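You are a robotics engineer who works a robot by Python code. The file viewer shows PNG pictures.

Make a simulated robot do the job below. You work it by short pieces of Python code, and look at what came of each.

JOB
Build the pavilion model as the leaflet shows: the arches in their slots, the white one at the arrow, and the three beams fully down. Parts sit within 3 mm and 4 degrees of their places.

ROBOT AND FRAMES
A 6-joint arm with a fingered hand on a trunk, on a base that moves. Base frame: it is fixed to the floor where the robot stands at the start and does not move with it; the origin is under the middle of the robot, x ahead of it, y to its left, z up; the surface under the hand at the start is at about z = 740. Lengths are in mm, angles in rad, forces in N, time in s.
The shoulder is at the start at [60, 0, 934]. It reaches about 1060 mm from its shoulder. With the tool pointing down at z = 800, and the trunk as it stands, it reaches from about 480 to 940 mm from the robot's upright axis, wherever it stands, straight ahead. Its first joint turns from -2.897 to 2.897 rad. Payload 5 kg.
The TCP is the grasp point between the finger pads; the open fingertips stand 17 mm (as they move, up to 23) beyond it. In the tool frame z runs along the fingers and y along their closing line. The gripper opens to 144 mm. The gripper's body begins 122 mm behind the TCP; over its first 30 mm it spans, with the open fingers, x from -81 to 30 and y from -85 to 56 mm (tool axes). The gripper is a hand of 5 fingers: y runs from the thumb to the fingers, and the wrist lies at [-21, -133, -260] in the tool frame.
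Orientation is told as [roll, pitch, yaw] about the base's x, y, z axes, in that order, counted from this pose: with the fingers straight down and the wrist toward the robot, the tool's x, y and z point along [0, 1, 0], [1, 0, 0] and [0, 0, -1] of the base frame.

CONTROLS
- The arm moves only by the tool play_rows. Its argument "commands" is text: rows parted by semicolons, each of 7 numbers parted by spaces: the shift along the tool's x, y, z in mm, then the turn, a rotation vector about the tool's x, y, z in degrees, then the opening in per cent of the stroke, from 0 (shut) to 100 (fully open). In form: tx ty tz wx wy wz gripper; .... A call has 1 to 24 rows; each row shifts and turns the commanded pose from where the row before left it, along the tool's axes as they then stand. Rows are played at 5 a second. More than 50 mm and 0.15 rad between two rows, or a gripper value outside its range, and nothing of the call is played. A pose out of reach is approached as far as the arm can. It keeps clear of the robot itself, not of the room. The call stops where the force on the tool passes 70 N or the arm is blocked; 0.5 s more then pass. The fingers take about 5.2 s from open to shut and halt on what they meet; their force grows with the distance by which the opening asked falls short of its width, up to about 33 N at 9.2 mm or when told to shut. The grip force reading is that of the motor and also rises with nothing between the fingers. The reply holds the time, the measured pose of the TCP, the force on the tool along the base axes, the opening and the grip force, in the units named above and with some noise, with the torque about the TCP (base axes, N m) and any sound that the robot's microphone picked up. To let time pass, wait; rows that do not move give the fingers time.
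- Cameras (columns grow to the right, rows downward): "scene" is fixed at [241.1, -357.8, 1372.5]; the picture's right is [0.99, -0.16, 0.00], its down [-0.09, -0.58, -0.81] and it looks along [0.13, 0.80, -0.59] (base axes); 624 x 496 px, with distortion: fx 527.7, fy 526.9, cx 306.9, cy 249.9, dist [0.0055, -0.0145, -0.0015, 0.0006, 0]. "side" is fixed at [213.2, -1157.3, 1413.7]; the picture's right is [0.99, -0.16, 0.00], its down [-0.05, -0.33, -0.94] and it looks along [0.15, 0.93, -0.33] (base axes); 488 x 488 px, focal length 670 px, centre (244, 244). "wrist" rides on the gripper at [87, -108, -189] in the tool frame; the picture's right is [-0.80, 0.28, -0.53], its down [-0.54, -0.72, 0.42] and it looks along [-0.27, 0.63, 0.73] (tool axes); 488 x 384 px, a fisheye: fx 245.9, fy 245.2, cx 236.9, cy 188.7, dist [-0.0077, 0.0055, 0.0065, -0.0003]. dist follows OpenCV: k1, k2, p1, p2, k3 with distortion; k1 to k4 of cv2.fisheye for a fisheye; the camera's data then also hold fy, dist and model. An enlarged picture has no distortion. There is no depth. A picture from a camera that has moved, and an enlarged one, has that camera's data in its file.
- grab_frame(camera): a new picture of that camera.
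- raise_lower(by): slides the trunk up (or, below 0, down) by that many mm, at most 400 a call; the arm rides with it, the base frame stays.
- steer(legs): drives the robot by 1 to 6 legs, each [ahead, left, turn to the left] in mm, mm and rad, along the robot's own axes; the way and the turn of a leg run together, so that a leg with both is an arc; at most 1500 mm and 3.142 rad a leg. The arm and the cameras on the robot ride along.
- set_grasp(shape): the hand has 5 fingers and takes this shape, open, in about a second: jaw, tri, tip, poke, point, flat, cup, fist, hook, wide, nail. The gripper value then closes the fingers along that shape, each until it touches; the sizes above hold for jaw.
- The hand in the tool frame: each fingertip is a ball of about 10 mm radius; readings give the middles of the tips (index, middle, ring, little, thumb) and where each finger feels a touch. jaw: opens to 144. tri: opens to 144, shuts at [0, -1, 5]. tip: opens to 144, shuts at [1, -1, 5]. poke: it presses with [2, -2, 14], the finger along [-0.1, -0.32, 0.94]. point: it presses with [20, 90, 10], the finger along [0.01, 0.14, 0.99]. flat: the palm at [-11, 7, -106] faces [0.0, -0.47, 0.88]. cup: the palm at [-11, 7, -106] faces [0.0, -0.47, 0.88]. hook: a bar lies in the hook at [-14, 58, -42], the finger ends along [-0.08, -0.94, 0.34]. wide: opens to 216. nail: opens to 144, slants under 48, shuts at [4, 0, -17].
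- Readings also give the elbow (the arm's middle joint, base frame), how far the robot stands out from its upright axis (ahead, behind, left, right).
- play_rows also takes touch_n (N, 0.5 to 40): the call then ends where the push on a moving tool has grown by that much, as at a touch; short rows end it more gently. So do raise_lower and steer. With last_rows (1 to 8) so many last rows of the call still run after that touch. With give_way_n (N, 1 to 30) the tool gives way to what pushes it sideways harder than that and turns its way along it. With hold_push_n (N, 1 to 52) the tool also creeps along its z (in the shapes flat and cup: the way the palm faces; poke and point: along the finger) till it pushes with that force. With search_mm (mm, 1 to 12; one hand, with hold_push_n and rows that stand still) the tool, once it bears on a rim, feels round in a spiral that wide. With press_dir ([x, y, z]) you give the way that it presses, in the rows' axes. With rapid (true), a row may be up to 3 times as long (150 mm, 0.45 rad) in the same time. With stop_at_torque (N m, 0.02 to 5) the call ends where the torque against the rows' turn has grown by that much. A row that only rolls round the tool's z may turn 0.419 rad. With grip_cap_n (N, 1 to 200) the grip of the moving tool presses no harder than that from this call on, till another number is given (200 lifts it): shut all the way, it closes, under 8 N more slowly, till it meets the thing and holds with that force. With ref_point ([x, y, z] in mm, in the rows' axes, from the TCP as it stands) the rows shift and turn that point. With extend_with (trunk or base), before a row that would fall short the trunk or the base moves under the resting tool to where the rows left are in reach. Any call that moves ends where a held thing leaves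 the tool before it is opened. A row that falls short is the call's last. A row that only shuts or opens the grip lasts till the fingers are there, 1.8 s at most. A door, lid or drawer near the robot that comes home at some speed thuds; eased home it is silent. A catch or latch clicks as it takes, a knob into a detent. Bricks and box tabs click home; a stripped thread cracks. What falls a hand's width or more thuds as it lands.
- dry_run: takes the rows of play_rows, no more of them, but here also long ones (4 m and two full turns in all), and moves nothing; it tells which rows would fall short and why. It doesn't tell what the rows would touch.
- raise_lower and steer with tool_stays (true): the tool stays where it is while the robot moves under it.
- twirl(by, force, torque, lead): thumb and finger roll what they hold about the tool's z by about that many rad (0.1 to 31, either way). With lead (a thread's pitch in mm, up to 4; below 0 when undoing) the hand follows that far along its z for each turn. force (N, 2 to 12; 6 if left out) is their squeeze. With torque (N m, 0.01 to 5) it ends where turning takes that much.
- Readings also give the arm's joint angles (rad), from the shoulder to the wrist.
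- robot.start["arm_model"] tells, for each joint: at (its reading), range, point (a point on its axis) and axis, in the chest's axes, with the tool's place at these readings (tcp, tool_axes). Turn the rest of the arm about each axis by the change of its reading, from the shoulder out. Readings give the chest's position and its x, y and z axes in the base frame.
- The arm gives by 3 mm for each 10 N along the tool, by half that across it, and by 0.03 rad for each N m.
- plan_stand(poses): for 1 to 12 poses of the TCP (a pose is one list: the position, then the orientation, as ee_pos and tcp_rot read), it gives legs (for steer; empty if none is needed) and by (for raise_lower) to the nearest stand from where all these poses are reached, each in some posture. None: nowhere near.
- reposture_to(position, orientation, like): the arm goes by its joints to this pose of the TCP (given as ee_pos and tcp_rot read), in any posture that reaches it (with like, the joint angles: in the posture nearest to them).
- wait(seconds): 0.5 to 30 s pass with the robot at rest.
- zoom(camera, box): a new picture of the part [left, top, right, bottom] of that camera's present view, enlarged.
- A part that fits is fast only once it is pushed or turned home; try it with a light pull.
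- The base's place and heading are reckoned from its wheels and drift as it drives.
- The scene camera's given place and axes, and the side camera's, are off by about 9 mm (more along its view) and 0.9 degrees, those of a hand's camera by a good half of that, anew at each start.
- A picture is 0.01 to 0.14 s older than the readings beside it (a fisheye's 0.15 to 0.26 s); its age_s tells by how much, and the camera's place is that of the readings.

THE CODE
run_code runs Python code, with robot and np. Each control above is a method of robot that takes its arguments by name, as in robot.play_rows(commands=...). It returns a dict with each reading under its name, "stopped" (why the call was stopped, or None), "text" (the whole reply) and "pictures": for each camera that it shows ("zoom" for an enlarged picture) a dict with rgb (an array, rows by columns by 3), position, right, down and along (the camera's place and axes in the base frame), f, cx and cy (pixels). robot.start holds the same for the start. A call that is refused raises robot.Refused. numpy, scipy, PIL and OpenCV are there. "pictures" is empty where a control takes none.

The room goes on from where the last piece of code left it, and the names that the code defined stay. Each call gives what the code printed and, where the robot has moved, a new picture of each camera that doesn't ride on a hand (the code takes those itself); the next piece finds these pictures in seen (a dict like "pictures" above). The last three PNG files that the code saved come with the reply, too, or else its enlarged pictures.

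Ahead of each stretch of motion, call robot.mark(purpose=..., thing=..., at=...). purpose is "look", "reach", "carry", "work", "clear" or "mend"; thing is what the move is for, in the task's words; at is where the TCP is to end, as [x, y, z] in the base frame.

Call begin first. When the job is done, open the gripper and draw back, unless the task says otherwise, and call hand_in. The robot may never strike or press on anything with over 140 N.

Request:
begin()

```text
The code runs in /workdir/runs/start0.
t: 0.0
ee_pos: [476.0, 215.1, 1002.1]
tcp_rot: [0.001, 0.003, 0.001]
wrist_force: [0.2, -0.2, -1.0]
wrist_torque: [-0.01, 0.05, -0.01]
gripper_width: 143.6
gripper_force: 0.1
shape: jaw
fingertips: [[9.1, 80.8, 5.2], [-16.1, 81.6, 5.9], [-39.1, 83.3, 0.2], [-61.2, 79.7, -25.6], [-0.2, -83.7, 3.4]]
joint angles: [-0.599, -0.307, 0.0, 2.021, -0.73, 1.077, 0.485]
elbow: [0.1, -37.3, 1281.4]
trunk travel left (down, up): [-343.0, 247.0]
robot x, y, heading: [2.6, -1.0, 0.004]
stands out: [583.0, 319.0, 320.0, 319.0]
chest position: [0.6, 0.2, 934.5]
chest axes: [[1.0, 0.0, -0.0003], [0.0, 1.0, -0.0008], [0.0003, 0.0008, 1.0]]
at 0 s; pictures: scene, side
```

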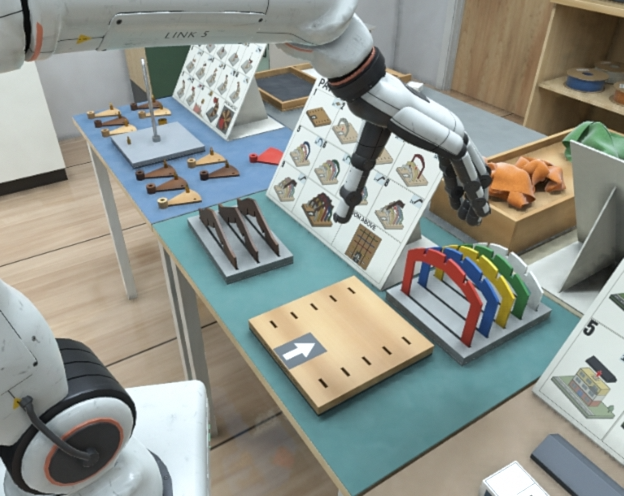

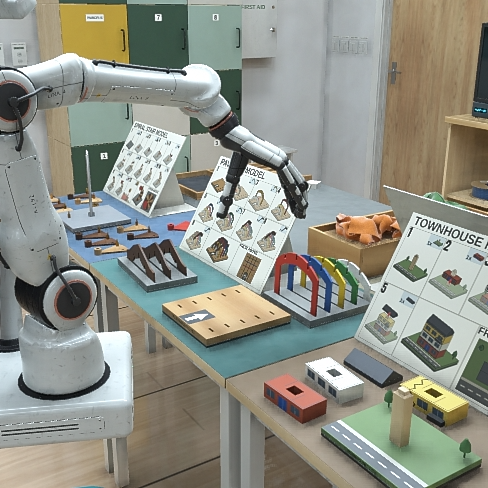

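```python
from PIL import Image
import json
def sv(p,name):
    Image.fromarray(p['rgb']).save(name)
print(robot.start.keys())
print(robot.start['arm_model'])
z1=robot.zoom(camera='scene',box=[260,70,460,290]); 
print(z1['text'])
p=z1['pictures']['zoom']; print({k:v for k,v in p.items() if k!='rgb'}, p['rgb'].shape)
sv(p,'a.png')
z2=robot.zoom(camera='side',box=[175,145,315,295]); sv(z2['pictures']['zoom'],'b.png')
w=robot.grab_frame(camera='wrist'); sv(w['pictures']['wrist'],'c.png')
print({k:v for k,v in w['pictures']['wrist'].items() if k!='rgb'})
```

```text
dict_keys(['stopped', 'text', 't', 'ee_pos', 'tcp_rot', 'wrist_force', 'wrist_torque', 'gripper_width', 'gripper_force', 'shape', 'fingertips', 'joint angles', 'elbow', 'trunk travel left (down, up)', 'robot x, y, heading', 'stands out', 'chest position', 'chest axes', 'pictures', 'arm_model'])
{'at': [-0.59935, -0.3077, 0.0, 2.02074, -0.72955, 1.07757, 0.48573], 'range': [[-2.86234, 2.86234], [-1.46608, 2.05949], [0.0, 0.0], [0.03491, 2.56563], [-2.86234, 2.86234], [-2.86234, 2.86234], [-3.00197, 3.00197]], 'point': [[59.8, -0.6, -171.4], [59.8, -0.7, 0.3], [33.2, -19.0, 101.4], [2.0, -40.4, 349.2], [113.9, 36.0, 369.4], [341.9, 191.8, 330.1], [384.0, 191.9, 274.1]], 'axis': [[0.0003, 0.0008, -1.0], [-0.5641, 0.8257, 0.0005], [0.0, 0.0, 0.0], [-0.5641, 0.8257, 0.0005], [0.8174, 0.5585, -0.141], [-0.0227, 0.7667, -0.6416], [0.6015, 0.0016, -0.7989]], 'slides': [False, False, False, False, False, False, False], 'tcp': [475.1, 213.6, 69.8], 'tool_axes': [[-0.0007, 1.0, 0.0014], [1.0, 0.0007, -0.0004], [-0.0004, 0.0014, -1.0]]}
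2.26 times; it has an f, cx and cy of its own
{'position': array([ 241.1, -357.8, 1372.5]), 'right': array([ 0.987 , -0.1609,  0.    ]), 'down': array([-0.0946, -0.58  , -0.8091]), 'along': array([ 0.1302,  0.7985, -0.5877]), 'f': 1190.8, 'cx': 192.2, 'cy': 405.7, 'age_s': 0.079} (497, 624, 3)
{'position': array([ 368.1,  303.2, 1189.7]), 'right': array([ 0.2856, -0.7969,  0.5322]), 'down': array([-0.726 , -0.5425, -0.4226]), 'along': array([ 0.6256, -0.2657, -0.7335]), 'f': 245.9, 'cx': 236.9, 'cy': 188.7, 'fy': 245.2, 'dist': array([-0.0077,  0.0055,  0.0065, -0.0003]), 'model': 'fisheye', 'age_s': 0.213}
at 0 s; pictures: a.png, b.png, c.png
```

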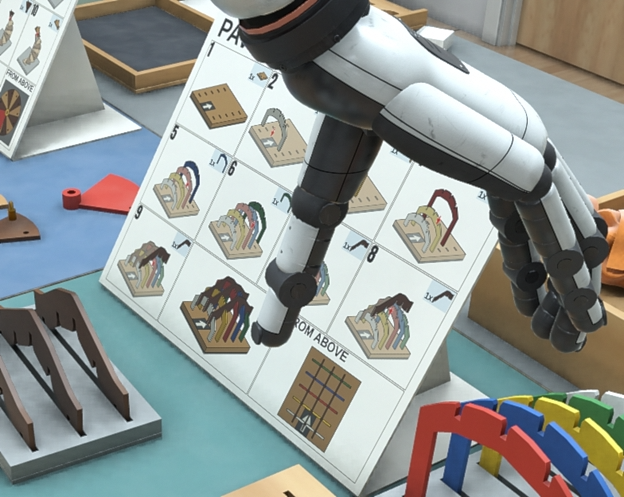

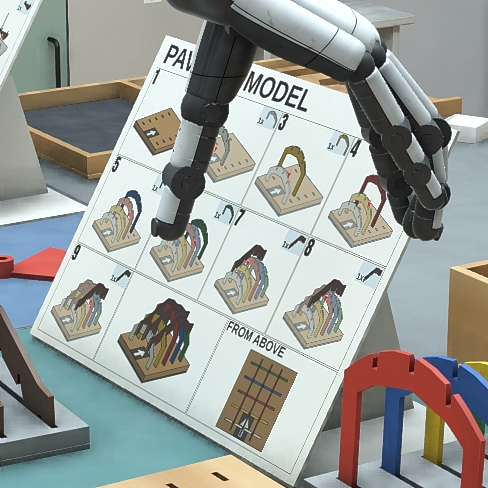

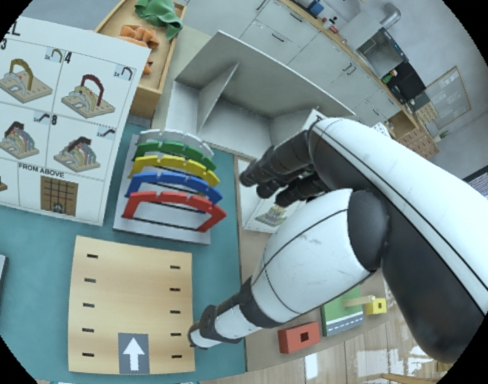

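```python
def zm(cam,box,name=None):
    r=robot.zoom(camera=cam,box=box); p=r['pictures']['zoom']
    if name: sv(p,name)
    return p
a=zm('scene',[270,95,374,178],'a.png')
b=zm('scene',[265,160,369,243],'b.png')
c=zm('scene',[335,190,439,273],'c.png')
```

```text
at 0 s; pictures: a.png, b.png, c.png
```

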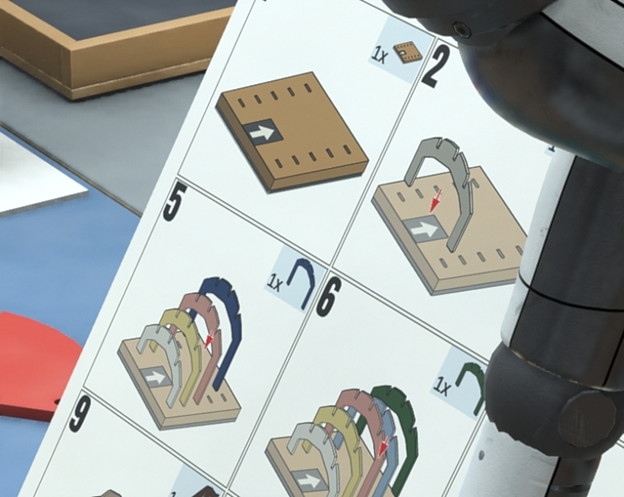

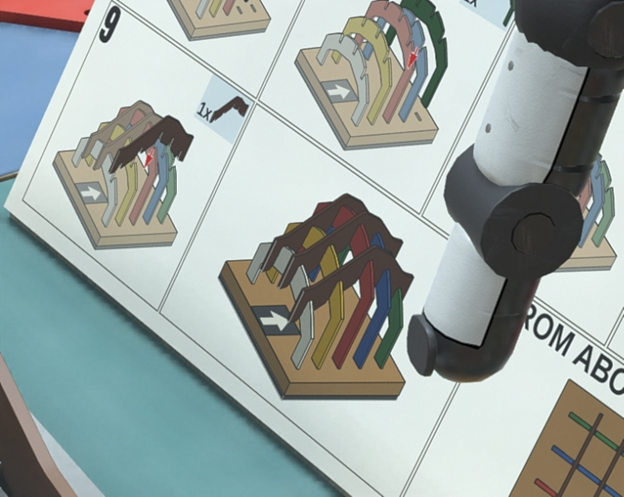

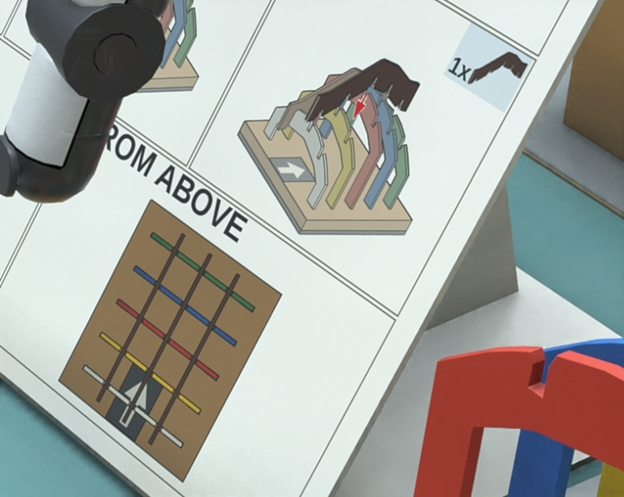

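```python
a=zm('side',[222,168,302,248],'a.png')
b=zm('side',[190,208,270,288],'b.png')
c=zm('wrist',[0,110,135,220],'c.png')
```

```text
at 0 s; pictures: a.png, b.png, c.png
```

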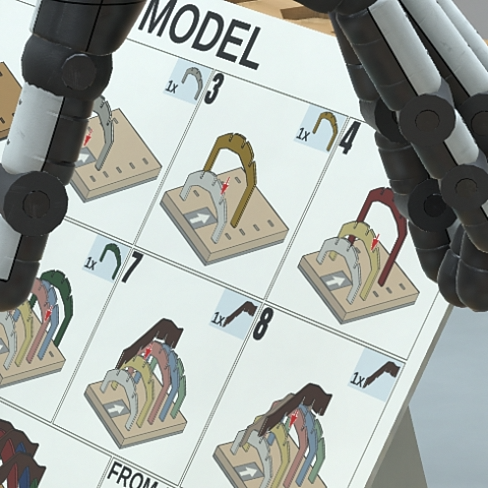

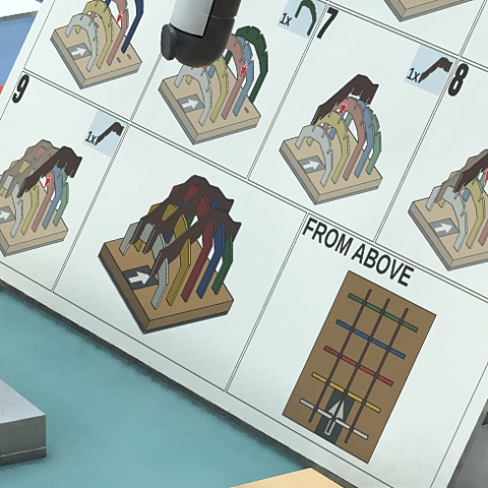

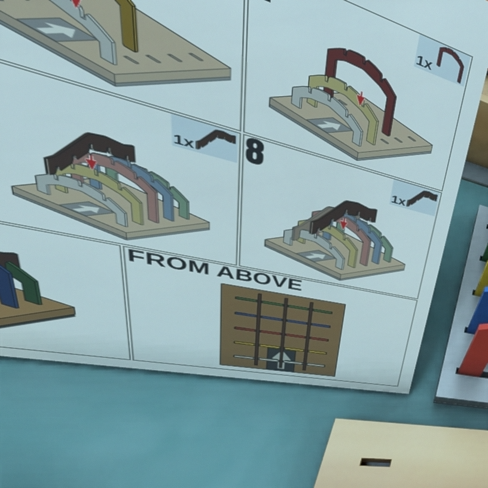

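```python
a=zm('scene',[385,230,560,370],'a.png')
b=zm('scene',[180,190,300,286],'b.png')
c=zm('scene',[245,268,440,423],'c.png')
```

```text
at 0 s; pictures: a.png, b.png, c.png
```

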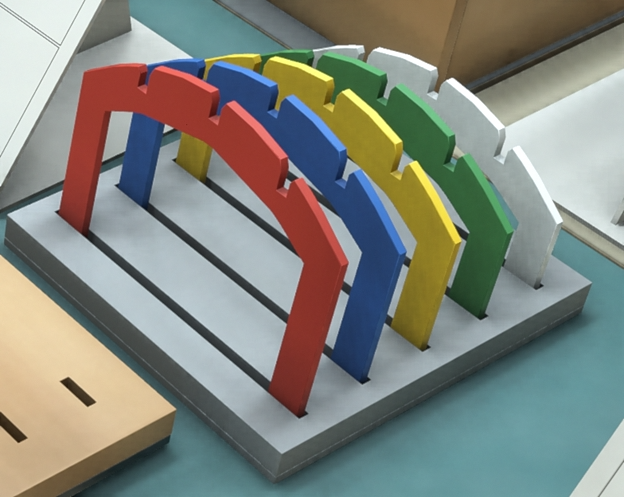

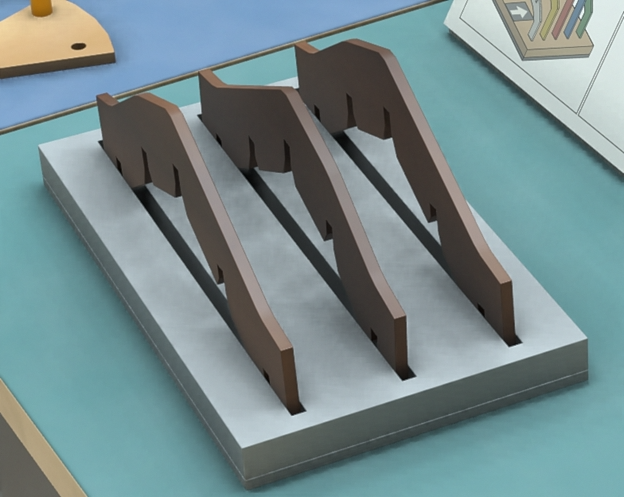

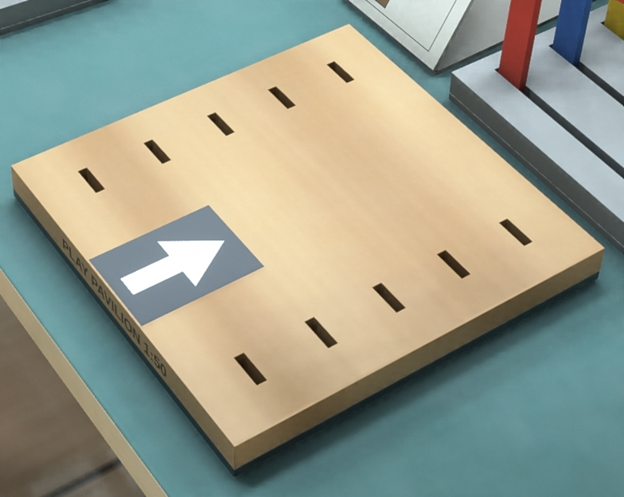

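```python
P={}
P['sc_arch']=a;P['sc_beam']=b;P['sc_base']=c
P['sd_arch']=zm('side',[258,235,378,355],'a.png')
P['sd_beam']=zm('side',[112,222,202,312],'b.png')
P['sd_base']=zm('side',[155,250,295,390],'c.png')
```

```text
at 0 s; pictures: a.png, b.png, c.png
```

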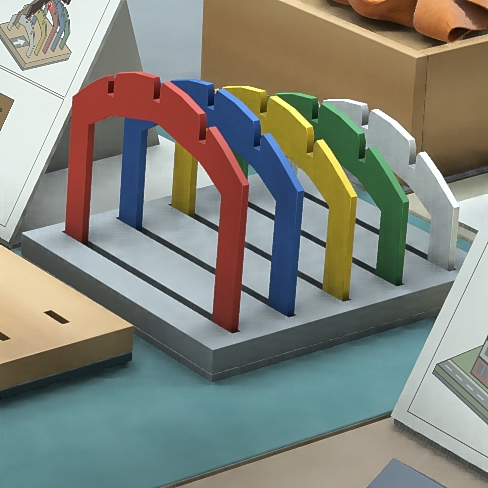

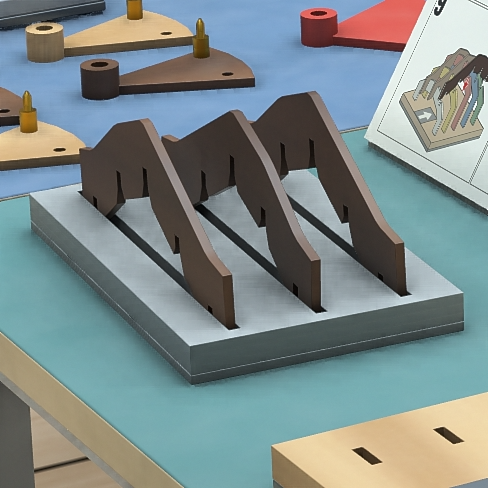

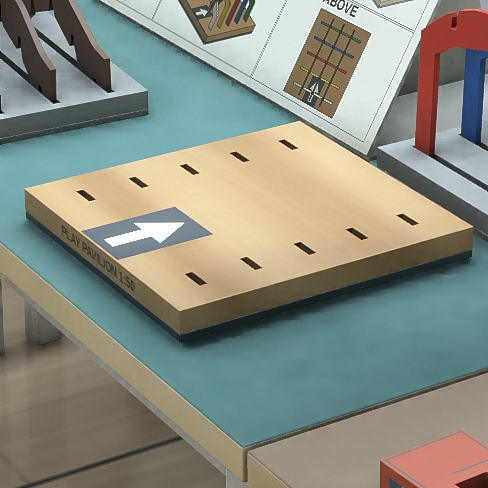

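```python
P['w0_arch']=zm('wrist',[105,120,235,250],'a.png')
P['w0_base']=zm('wrist',[55,228,210,383],'b.png')
for k in ['w0_arch','w0_base']: print({kk:v for kk,v in P[k].items() if kk!='rgb'},P[k]['rgb'].shape)
```

```text
{'position': array([ 368.1,  303.2, 1189.7]), 'right': array([ 0.2856, -0.7969,  0.5322]), 'down': array([-0.726 , -0.5425, -0.4226]), 'along': array([ 0.6256, -0.2657, -0.7335]), 'f': 804.5, 'cx': 494.1, 'cy': 258.4, 'age_s': 0.213} (488, 488, 3)
{'position': array([ 368.1,  303.2, 1189.7]), 'right': array([ 0.2856, -0.7969,  0.5322]), 'down': array([-0.726 , -0.5425, -0.4226]), 'along': array([ 0.6256, -0.2657, -0.7335]), 'f': 409.7, 'cx': 525.4, 'cy': -66.8, 'age_s': 0.213} (488, 488, 3)
at 0 s; pictures: a.png, b.png
```

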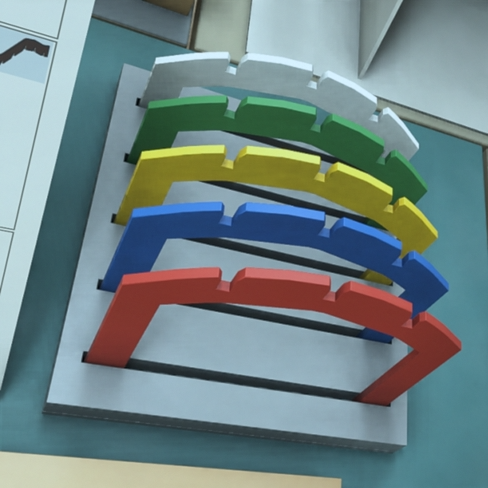

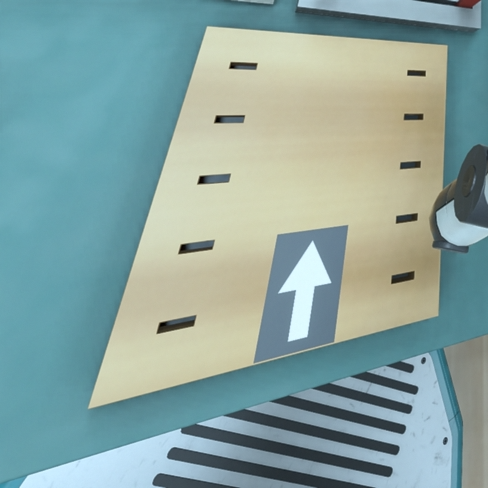

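```python
import cv2
from scipy.optimize import least_squares
from scipy.spatial.transform import Rotation as Rot
from scipy import ndimage as ndi
np.set_printoptions(precision=2,suppress=True,linewidth=150)
def Rc(p):
    M=np.array([p['right'],p['down'],p['along']]).T
    u,s,vt=np.linalg.svd(M); return u@vt
def ray(p,uv):
    d=Rc(p)@np.array([(uv[0]-p['cx'])/p['f'],(uv[1]-p['cy'])/p['f'],1.]); return np.array(p['position'],float),d/np.linalg.norm(d)
def tri(obs):
    A=np.zeros((3,3));b=np.zeros(3)
    for p,uv in obs:
        o,d=ray(p,uv);M=np.eye(3)-np.outer(d,d);A+=M;b+=M@o
    X=np.linalg.solve(A,b)
    return X,[np.linalg.norm(np.cross(X-ray(p,uv)[0],ray(p,uv)[1])) for p,uv in obs]
def onz(p,uv,z):
    o,d=ray(p,uv);return o+d*(z-o[2])/d[2]
def blob(p,uv,r=24):
    g=p['rgb'][...,0].astype(float)
    x,y=int(uv[0]),int(uv[1]); s=g[max(y-r,0):y+r+1,max(x-r,0):x+r+1]
    bg=np.median(s); m=s<bg*0.68
    l,n=ndi.label(m); 
    cs=ndi.center_of_mass(m,l,range(1,n+1)); i=np.argmin([np.hypot(c[0]-min(r,y),c[1]-min(r,x)) for c in cs])
    return (cs[i][1]+max(x-r,0),cs[i][0]+max(y-r,0))
sl={'sc_base':[(91,180),(157,151),(221,124),(281,97),(341,71),(250,368),(321,332),(389,297),(453,264),(515,232)],
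'sd_base':[(85,195),(138,182),(190,169),(239,157),(288,145),(196,278),(251,263),(304,248),(356,233),(407,219)],
'w0_base':[(176,324),(196,247),(214,179),(229,119),(243,66),(402,277),(406,218),(410,165),(413,117),(416,73)]}
for k in sl: sl[k]=[blob(P[k],uv) for uv in sl[k]]
for i in range(10):
    X,e=tri([(P[k],sl[k][i]) for k in sl]); print(i,X,np.array(e),[onz(P[k],sl[k][i],762)[:2] for k in sl])
cor={'sc_base':[(11,165),(349,24),(604,250),(234,446)],'sd_base':[(24,188),(298,121),(473,227),(181,311)],'w0_base':[(89,408),(207,27),(447,45),(438,316)]}
for i in range(4):
    X,e=tri([(P[k],cor[k][i]) for k in sl]); print(i,X,np.array(e))
```

```text
0 [289.79 275.28 757.54] [3.04 8.07 5.95] [array([288.17, 274.53]), array([296.1 , 257.22]), array([284.59, 275.4 ])]
1 [326.87 291.96 756.5 ] [3.38 7.59 5.24] [array([324.67, 290.36]), array([332.31, 272.48]), array([322.2 , 291.73])]
2 [364.23 308.67 755.48] [3.63 6.98 4.49] [array([361.35, 306.04]), array([368.61, 287.85]), array([359.9 , 308.01])]
3 [401.81 325.67 754.35] [3.85 6.26 3.65] [array([398.11, 321.78]), array([404.86, 303.06]), array([397.71, 324.47])]
4 [439.29 342.63 753.45] [4.12 5.64 2.85] [array([434.59, 337.64]), array([441.01, 318.4 ]), array([435.26, 340.82])]
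5 [348.46 138.33 759.  ] [4.19 7.26 4.5 ] [array([346.26, 140.58]), array([353.65, 125.05]), array([344.23, 138.33])]
6 [385.62 154.4  758.35] [4.52 6.74 3.77] [array([382.91, 156.34]), array([389.91, 140.25]), array([381.94, 154.4 ])]
7 [422.9  170.8  757.68] [4.83 6.27 3.12] [array([419.54, 172.28]), array([426.27, 155.61]), array([419.59, 170.73])]
8 [460.21 187.32 756.88] [4.94 5.72 2.52] [array([456.12, 187.92]), array([462.52, 170.96]), array([457.11, 187.22])]
9 [497.62 204.05 756.1 ] [5.02 5.11 2.  ] [array([492.75, 203.73]), array([498.62, 186.26]), array([494.67, 203.83])]
0 [249.52 292.15 758.62] [2.83 8.45 6.37]
1 [454.09 384.99 752.31] [3.83 4.98 2.68]
2 [538.08 185.79 755.83] [5.27 4.52 1.74]
3 [333.83  96.18 759.97] [4.7  8.33 5.17]
at 0 s; pictures: none, as the robot has not moved
```

```python
import time,pickle
def mega(cam,box,scale=6):
    W,H,f0,cx0,cy0={'scene':(624,496,527.7,306.9,249.9),'side':(488,488,670.,244.,244.)}[cam]
    bw,bh=int(W/scale),int(H/scale)
    F=f0*scale; CX=(cx0-box[0])*scale; CY=(cy0-box[1])*scale
    ow,oh=int((box[2]-box[0])*scale),int((box[3]-box[1])*scale)
    acc=np.zeros((oh,ow,3));wt=np.zeros((oh,ow))
    nx=max(1,int(np.ceil((box[2]-box[0]-6)/(bw-6))));ny=max(1,int(np.ceil((box[3]-box[1]-6)/(bh-6))))
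    for x in np.linspace(box[0],max(box[0],box[2]-bw),nx):
        for y in np.linspace(box[1],max(box[1],box[3]-bh),ny):
            x=int(round(x));y=int(round(y))
            p=zm(cam,[x,y,x+bw,y+bh]); s=F/p['f']
            M=np.array([[s,0,CX-s*p['cx']],[0,s,CY-s*p['cy']]])
            h,w=p['rgb'].shape[:2]
            m=np.minimum(np.minimum(np.arange(h),np.arange(h)[::-1])[:,None],np.minimum(np.arange(w),np.arange(w)[::-1])[None,:]).astype(float); m=np.clip(m-2,0,30)
            mw=cv2.warpAffine(m,M,(ow,oh)); acc+=cv2.warpAffine(p['rgb'].astype(np.float32),M,(ow,oh),flags=cv2.INTER_CUBIC)*mw[...,None]; wt+=mw
    q={k:v for k,v in p.items() if k!='rgb'}; q.update(f=F,cx=CX,cy=CY,cam=cam,rgb=np.clip(acc/np.maximum(wt,1e-6)[...,None],0,255).astype(np.uint8))
    return q
def crop(p,box,s=1.0):
    q=dict(p); x0,y0,x1,y1=[int(v) for v in box]
    M=np.array([[s,0,-x0*s],[0,s,-y0*s]],float)
    q['rgb']=cv2.warpAffine(p['rgb'],M,(int((x1-x0)*s),int((y1-y0)*s)),flags=cv2.INTER_CUBIC)
    q['f']=p['f']*s;q['cx']=(p['cx']-x0)*s;q['cy']=(p['cy']-y0)*s
    return q
t0=time.time()
P['S_arch']=mega('scene',[382,232,556,370]); P['S_beam']=mega('scene',[182,192,298,288]); P['S_base']=mega('scene',[244,270,438,420])
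P['D_arch']=mega('side',[258,245,378,335]); P['D_beam']=mega('side',[112,230,202,298]); P['D_base']=mega('side',[158,278,295,352])
P['S_hand']=mega('scene',[320,50,500,230]); P['D_hand']=mega('side',[205,110,320,225])
print(time.time()-t0)
sv(P['S_arch'],'a.png');sv(P['S_beam'],'b.png');sv(P['S_hand'],'c.png')
```

```text
30.157440423965454
at 0 s; pictures: a.png, b.png, c.png
```

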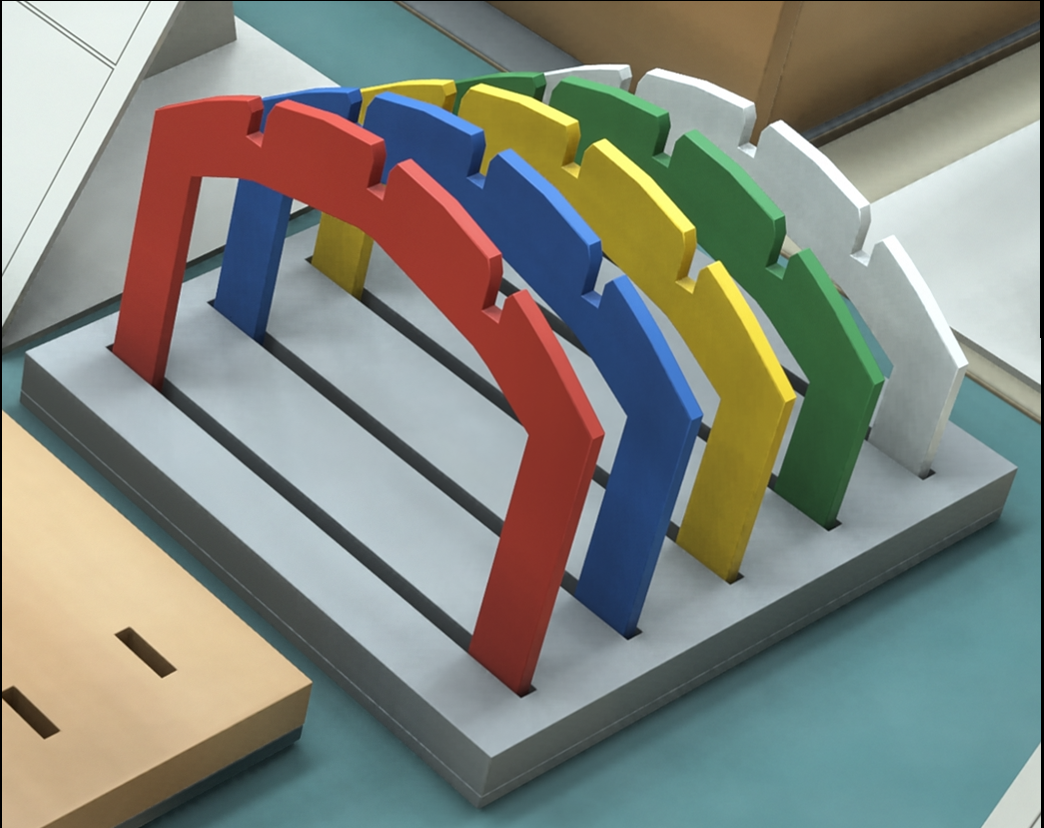

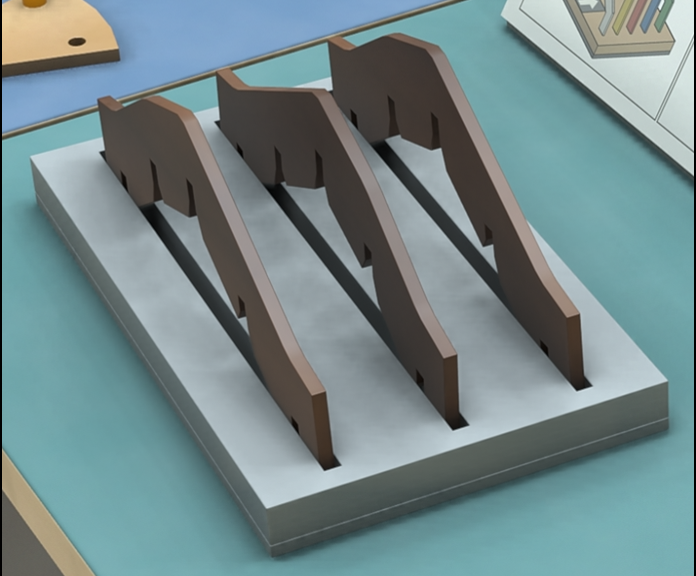

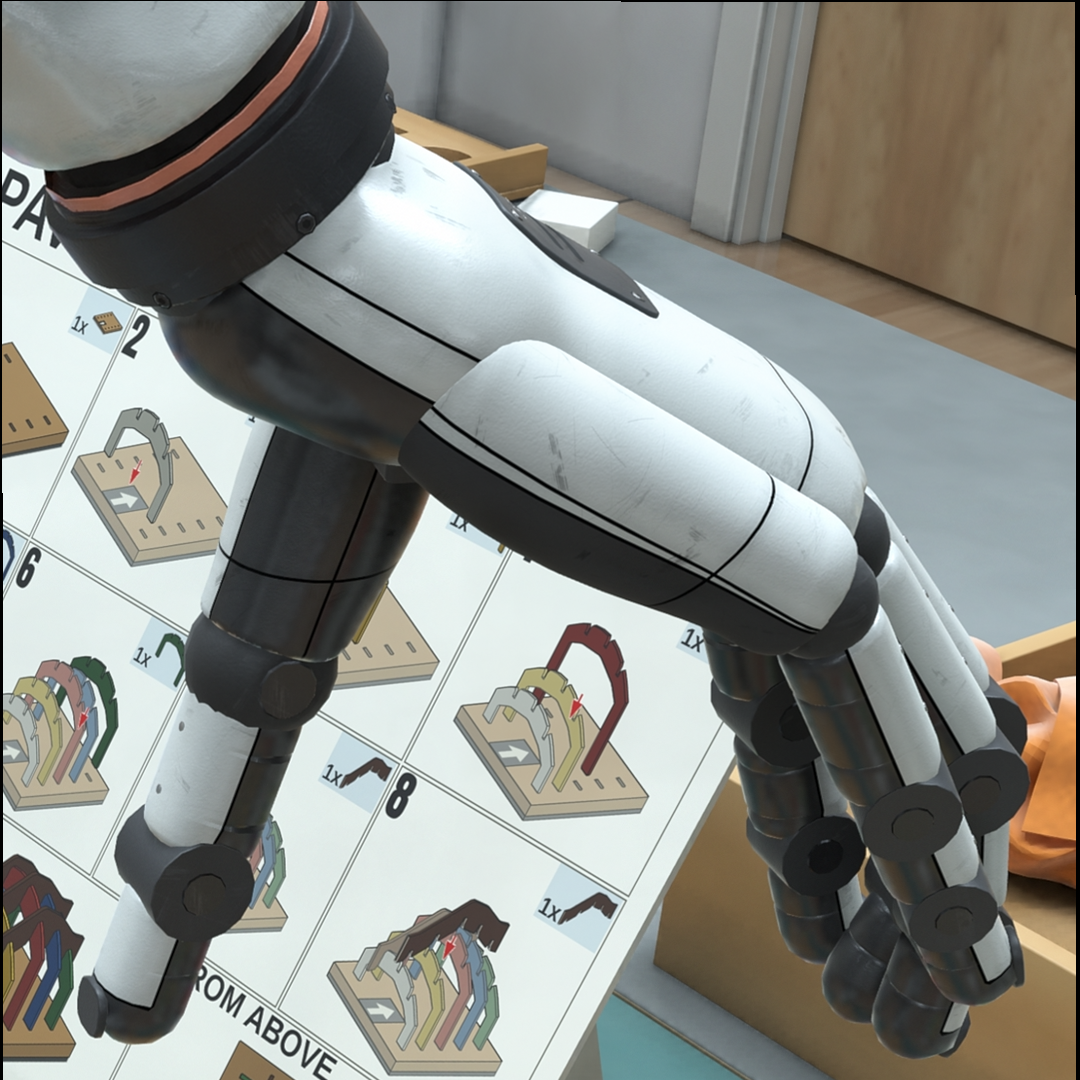

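```python
sv(crop(P['D_arch'],[0,0,720,540],1.5),'a.png');sv(crop(P['D_beam'],[0,0,540,408],2),'b.png');sv(P['D_hand'],'c.png')
```

```text
at 0 s; pictures: a.png, b.png, c.png
```

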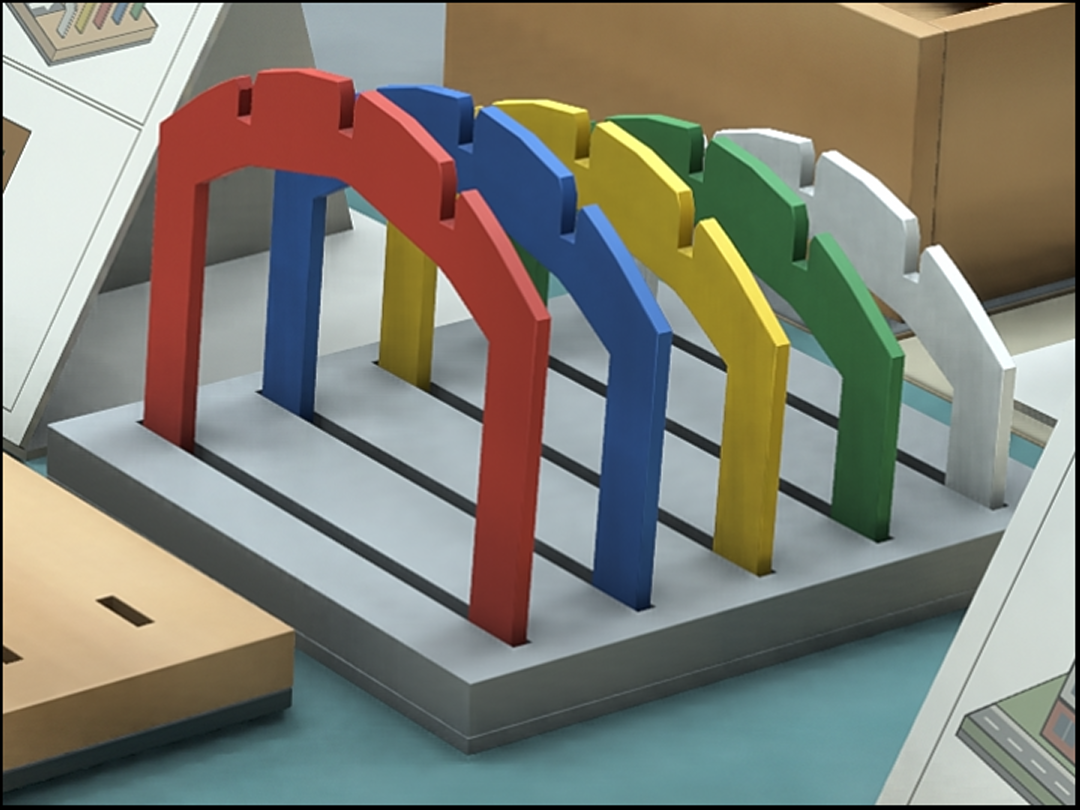

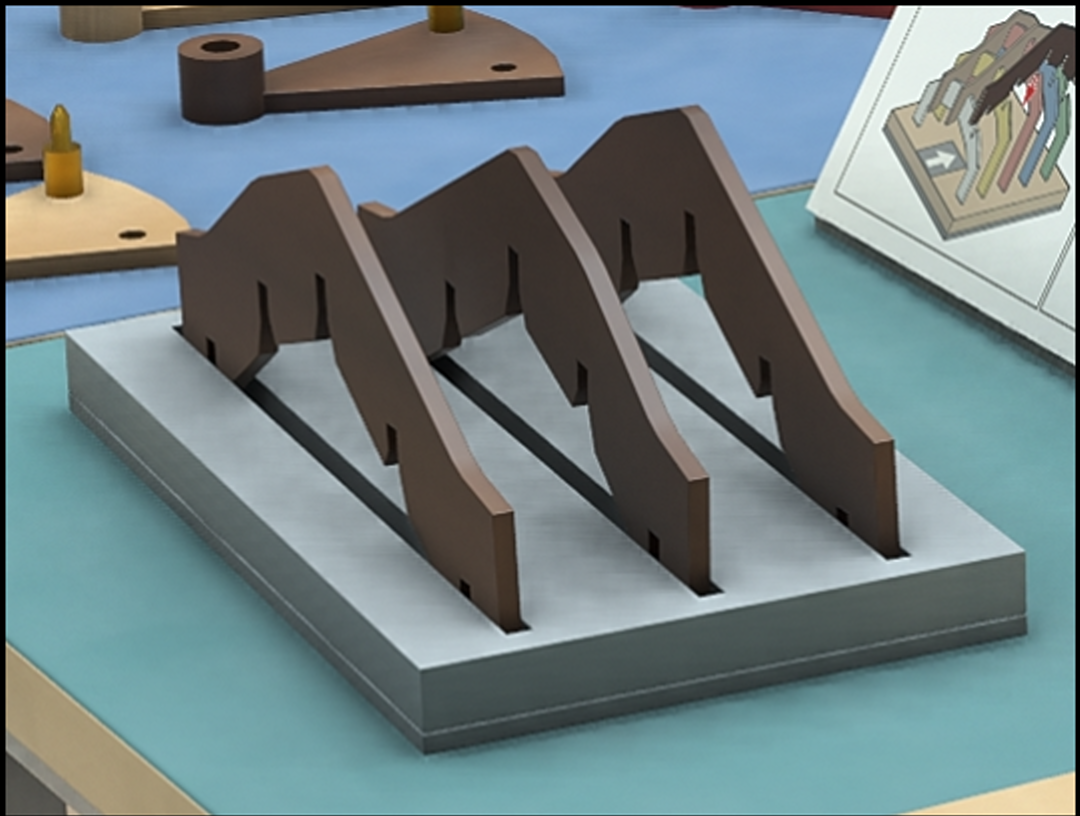

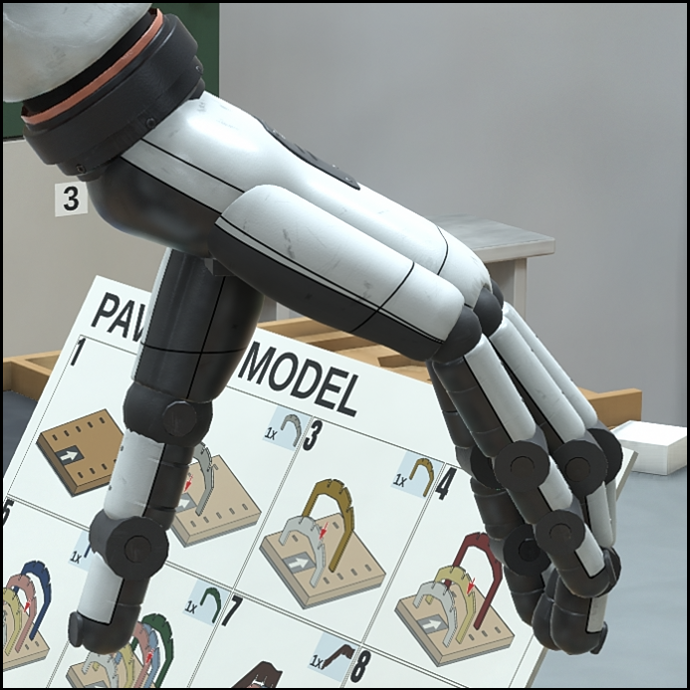

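```python
sv(P['S_base'],'a.png');sv(P['D_base'],'b.png')
P['w0_hand']=zm('wrist',[170,140,390,360],'c.png')
```

```text
at 0 s; pictures: a.png, b.png, c.png
```

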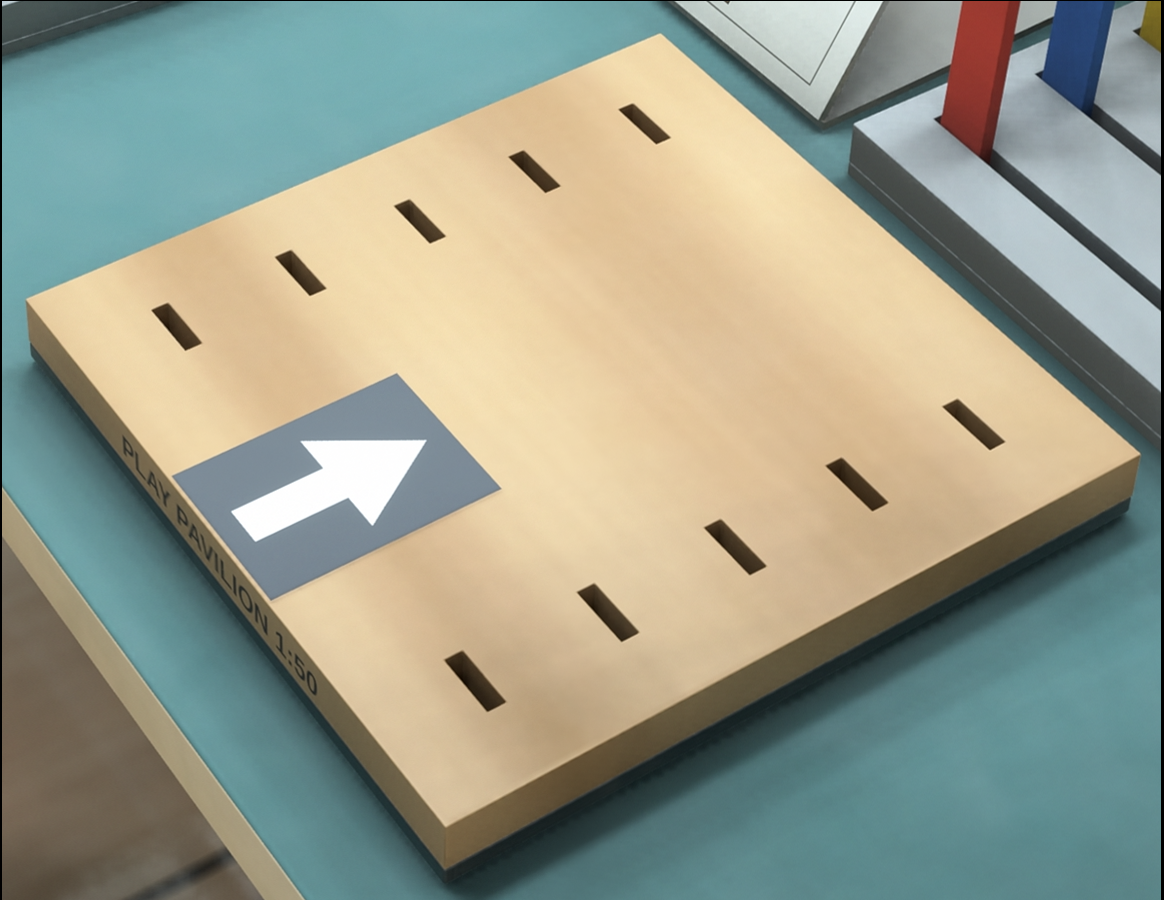

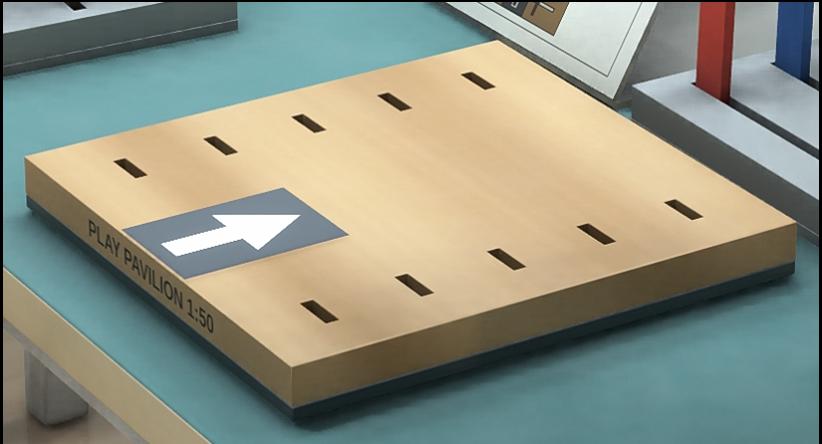

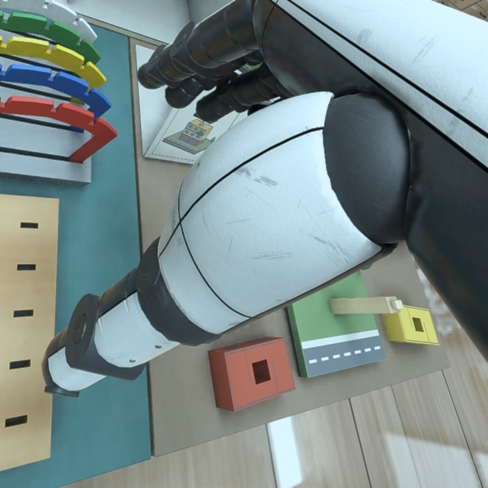

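```python
R0=np.array([[0,1,0],[1,0,0],[0,0,-1.]]).T
def toolR(rpy): return Rot.from_euler('xyz',rpy).as_matrix()@R0
def rpy_of(R): return Rot.from_matrix(R@R0.T).as_euler('xyz')
def Rz(a): return Rot.from_euler('z',a).as_matrix()
for k in P:
    P[k]['cam']={'sc':'scene','S_':'scene','sd':'side','D_':'side','w0':'wrist'}[k[:2]]
    if k[:2]=='w0': P[k]['shot']='w0'
P['D_arch15']=crop(P['D_arch'],[0,0,720,540],1.5);P['D_beam2']=crop(P['D_beam'],[0,0,540,408],2)
# parameters: name -> (value, prior mean, prior sigma)
V={};PR={}
def addv(n,v,s=None,m=None):
    V[n]=np.array(v,float)
    if s is not None: PR[n]=(np.array(v if m is None else m,float),np.array(s,float)*np.ones(len(V[n])))
addv('scene',np.zeros(6),[5,5,9,.009,.009,.009]);addv('side',np.zeros(6),[5,5,9,.009,.009,.009]);addv('wrist',np.zeros(6),[3,3,5,.005,.005,.005])
addv('w0',np.zeros(6),[.5,.5,.5,.002,.002,.002])
addv('plate',[393,240,760,0.41]);addv('pdim',[40,73,110,106])
addv('rack',[640,270,760,0.41]);addv('rdim',[100,105])
addv('brack',[270,500,760,0.3]);addv('bdim',[65,110])
def campose(p,V):
    R=Rc(p);o=np.array(p['position'],float);c=V[p['cam']]
    o=o+R@c[:3];R=R@Rot.from_rotvec(c[3:]).as_matrix()
    if p['cam']=='wrist' and p.get('shot') in V:
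        s=V[p['shot']];D=Rot.from_rotvec(s[3:]).as_matrix();t=SH[p['shot']][0]
        o=t+s[:3]+D@(o-t);R=D@R
    return o,R
def proj(p,X,V_=None):
    o,R=campose(p,V_ or V);Y=(np.atleast_2d(X)-o)@R
    return np.c_[p['f']*Y[:,0]/Y[:,2]+p['cx'],p['f']*Y[:,1]/Y[:,2]+p['cy']]
def ray(p,uv):
    o,R=campose(p,V);d=R@np.array([(uv[0]-p['cx'])/p['f'],(uv[1]-p['cy'])/p['f'],1.]);return o,d/np.linalg.norm(d)
def W(pose,L): return np.atleast_2d(L)@Rz(pose[3]).T+pose[:3]
def Lc(pose,X): return (np.atleast_2d(X)-pose[:3])@Rz(pose[3])
SH={'w0':(np.array(robot.start['ee_pos']),toolR(robot.start['tcp_rot']))}
def toolpts(shot,L,V):
    s=V[shot];t,R=SH[shot];return t+s[:3]+np.atleast_2d(L)@(Rot.from_rotvec(s[3:]).as_matrix()@R).T
OBS=[] # (pic, fn(V)->Nx3, uv, sigma px)
f_slots=lambda V:W(V['plate'],[[(i-2)*V['pdim'][0],s*V['pdim'][1],0] for s in (1,-1) for i in range(5)])
def f_cor(n,d,idx): return lambda V:W(V[n],np.array([[-1,1,0],[1,1,0],[1,-1,0],[-1,-1,0]])[idx]*np.r_[V[d][-2:],0])
sS=[blob(P['S_base'],uv,45) for uv in [(176,326),(300,272),(419,221),(534,171),(644,123),(475,681),(608,612),(735,547),(857,484),(973,424)]]
sD=[blob(P['D_base'],uv,30) for uv in [(130,168),(220,145),(308,123),(394,101),(478,80),(319,311),(414,285),(506,259),(596,234),(684,210)]]
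OBS+=[('S_base',f_slots,sS,.6),('D_base',f_slots,sD,.6),('w0_base',f_slots,sl['w0_base'],.6)]
OBS+=[('S_base',f_cor('plate','pdim',[0,1,2,3]),[(26,301),(660,33),(1140,455),(447,827)],1.2),('D_base',f_cor('plate','pdim',[0,1,2,3]),[(24,157),(498,40),(796,223),(293,368)],1.2),('w0_base',f_cor('plate','pdim',[0,1,2,3]),cor['w0_base'],1)]
OBS+=[('S_arch',f_cor('rack','rdim',[0,3,2]),[(25,353),(490,758),(1016,468)],1.2),('D_arch15',f_cor('rack','rdim',[0,3]),[(48,425),(471,684)],1.8),('w0_arch',f_cor('rack','rdim',[0,3,1]),[(47,403),(406,445),(123,64)],1.2)]
OBS+=[('S_beam',f_cor('brack','bdim',[0,3,2]),[(31,156),(267,508),(668,380)],1.2),('D_beam2',f_cor('brack','bdim',[0,3,2]),[(65,332),(421,669),(1025,552)],2)]
def freept(n,obs,s=1.5):
    addv(n,tri([(P[k],uv) for k,uv in obs])[0])
    for k,uv in obs: OBS.append((k,(lambda V,n=n:V[n][None]),[uv],s))
freept('redR',[('S_arch',(591,438)),('D_arch15',(536,321)),('w0_arch',(461,349))])
freept('blueR',[('S_arch',(692,419)),('D_arch15',(658,334)),('w0_arch',(449,288))])
freept('yellowR',[('S_arch',(785,402)),('D_arch15',(777,347)),('w0_arch',(437,237))])
freept('greenR',[('S_arch',(873,384)),('D_arch15',(891,358)),('w0_arch',(427,192))])
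freept('whiteR',[('S_arch',(957,368)),('D_arch15',(1002,369))])
freept('redL',[('S_arch',(156,110)),('D_arch15',(161,123)),('w0_arch',(121,284))])
ft=np.array(robot.start['fingertips'])
OBS+=[('S_hand',lambda V:toolpts('w0',ft,V),[(812,930),(858,988),(912,1018),(977,965),(138,1003)],8),('D_hand',lambda V:toolpts('w0',ft[[2,3,4]],V),[(578,628),(585,570),(107,625)],6)]
EXTRA=[]
def solve(free=None,verbose=True):
    names=free or list(V); sz=[len(V[n]) for n in names]; ix=np.cumsum([0]+sz)
    def un(x): 
        U=dict(V); U.update({n:x[ix[i]:ix[i+1]] for i,n in enumerate(names)}); return U
    def res(x):
        U=un(x); r=[((proj(P[k],f(U),U)-np.array(uv))/s).ravel() for k,f,uv,s in OBS]
        r+=[(U[n]-PR[n][0])/PR[n][1] for n in names if n in PR]; r+=[np.atleast_1d(e(U)) for e in EXTRA]
        return np.concatenate(r)
    s=least_squares(res,np.concatenate([V[n] for n in names]),x_scale='jac',loss='soft_l1',f_scale=2)
    V.update(un(s.x)); C=np.linalg.pinv(s.jac.T@s.jac,hermitian=True,rcond=1e-16); sd=np.sqrt(np.diag(C))
    if verbose:
        print('cost',s.cost,len(s.fun))
        with np.printoptions(precision=4):
            for i,n in enumerate(names): print(n,V[n],'+-',sd[ix[i]:ix[i+1]])
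solve()
for k,f,uv,s in OBS: print(k,np.round(proj(P[k],f(V))-np.array(uv),1).tolist())
```

```text
cost 20.35659013606788 186
scene [ 7.518   1.2431 -5.9537  0.0011  0.0033 -0.0021] +- [2.0931 1.2482 4.051  0.0012 0.0025 0.0021]
side [ -2.4515  -1.6047 -11.165    0.0037   0.0024  -0.004 ] +- [3.8247 1.8632 8.0391 0.0011 0.0026 0.0016]
wrist [ 1.902  -2.6484 15.0192 -0.0005  0.0011  0.0002] +- [2.3772 1.8295 1.7246 0.0031 0.0033 0.0032]
w0 [-0.0288  0.0489 -0.025  -0.0003  0.0002  0.    ] +- [0.4987 0.4996 0.4967 0.0019 0.0019 0.0019]
plate [401.1446 236.1702 761.5525   0.409 ] +- [1.3154 2.5581 2.4724 0.0029]
pdim [ 40.2256  73.3742 110.271  105.3548] +- [0.2463 0.4496 0.6844 0.6614]
rack [642.6909 282.1827 757.5837   0.3964] +- [1.8261 2.7872 2.5218 0.0032]
rdim [105.1604  95.181 ] +- [0.7177 0.6025]
brack [254.5931 548.9566 756.6974   0.337 ] +- [2.0916 4.345  2.7254 0.0033]
bdim [ 70.1636 115.3844] +- [0.4815 0.8657]
redR [601.8848 176.2411 845.5346] +- [1.5596 2.4464 2.0909]
blueR [638.6334 191.4007 833.5116] +- [1.7217 2.521  2.1589]
yellowR [675.1204 206.599  821.1619] +- [1.8848 2.5822 2.2167]
greenR [711.249  221.593  809.5227] +- [2.0684 2.664  2.2814]
whiteR [747.7356 236.7617 797.642 ] +- [2.3372 2.9364 2.4347]
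redL [538.7821 328.0112 845.2392] +- [1.4398 2.8613 2.0927]
S_base [[-0.1, 0.3], [0.1, 0.2], [-0.1, 0.1], [-0.1, -0.0], [0.3, -0.0], [0.2, 0.0], [0.1, 0.0], [0.0, 0.1], [-0.0, 0.1], [-0.2, -0.2]]
D_base [[-0.3, -0.0], [0.1, 0.0], [0.1, 0.1], [0.1, 0.1], [0.1, 0.1], [0.1, 0.1], [0.2, 0.2], [0.0, 0.2], [-0.0, 0.2], [0.1, 0.3]]
w0_base [[0.2, -0.0], [0.2, -0.1], [0.0, -0.0], [-0.0, 0.3], [0.1, 0.1], [0.3, 0.0], [-0.0, 0.0], [-0.0, 0.1], [0.2, -0.0], [0.4, 0.1]]
S_base [[0.2, -1.8], [-0.2, 0.1], [-0.4, -1.2], [-0.8, -0.4]]
D_base [[0.3, -1.0], [-1.0, -0.2], [0.1, -1.0], [-1.5, -1.4]]
w0_base [[-1.7, 0.0], [-0.5, -0.8], [-0.0, 0.1], [-0.1, -0.8]]
S_arch [[0.3, -0.2], [0.5, 0.0], [-0.1, -0.4]]
D_arch15 [[-0.9, 0.5], [-1.0, 0.7]]
w0_arch [[-0.2, -0.5], [0.0, 0.1], [0.5, 0.4]]
S_beam [[-0.3, 0.2], [0.1, -0.2], [-0.1, 0.1]]
D_beam2 [[0.5, -0.6], [-0.2, 0.7], [0.2, -0.2]]
S_arch [[0.1, 0.8]]
D_arch15 [[-0.0, -0.7]]
w0_arch [[-0.7, -0.0]]
S_arch [[-0.3, 0.4]]
D_arch15 [[1.0, -0.9]]
w0_arch [[-1.1, 1.4]]
S_arch [[0.1, 0.2]]
D_arch15 [[0.1, -0.3]]
w0_arch [[-0.5, 0.3]]
S_arch [[0.1, 0.5]]
D_arch15 [[-0.3, -0.2]]
w0_arch [[0.0, -0.9]]
S_arch [[0.0, -0.0]]
D_arch15 [[-0.0, 0.0]]
S_arch [[0.0, 0.1]]
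D_arch15 [[-0.1, -0.1]]
w0_arch [[0.1, -0.2]]
S_hand [[7.5, -4.2], [7.8, -2.7], [8.1, -0.1], [-5.3, 6.5], [-3.4, -4.4]]
D_hand [[0.2, 0.1], [1.2, 6.2], [-4.8, -0.7]]
at 0 s; pictures: none, as the robot has not moved
```

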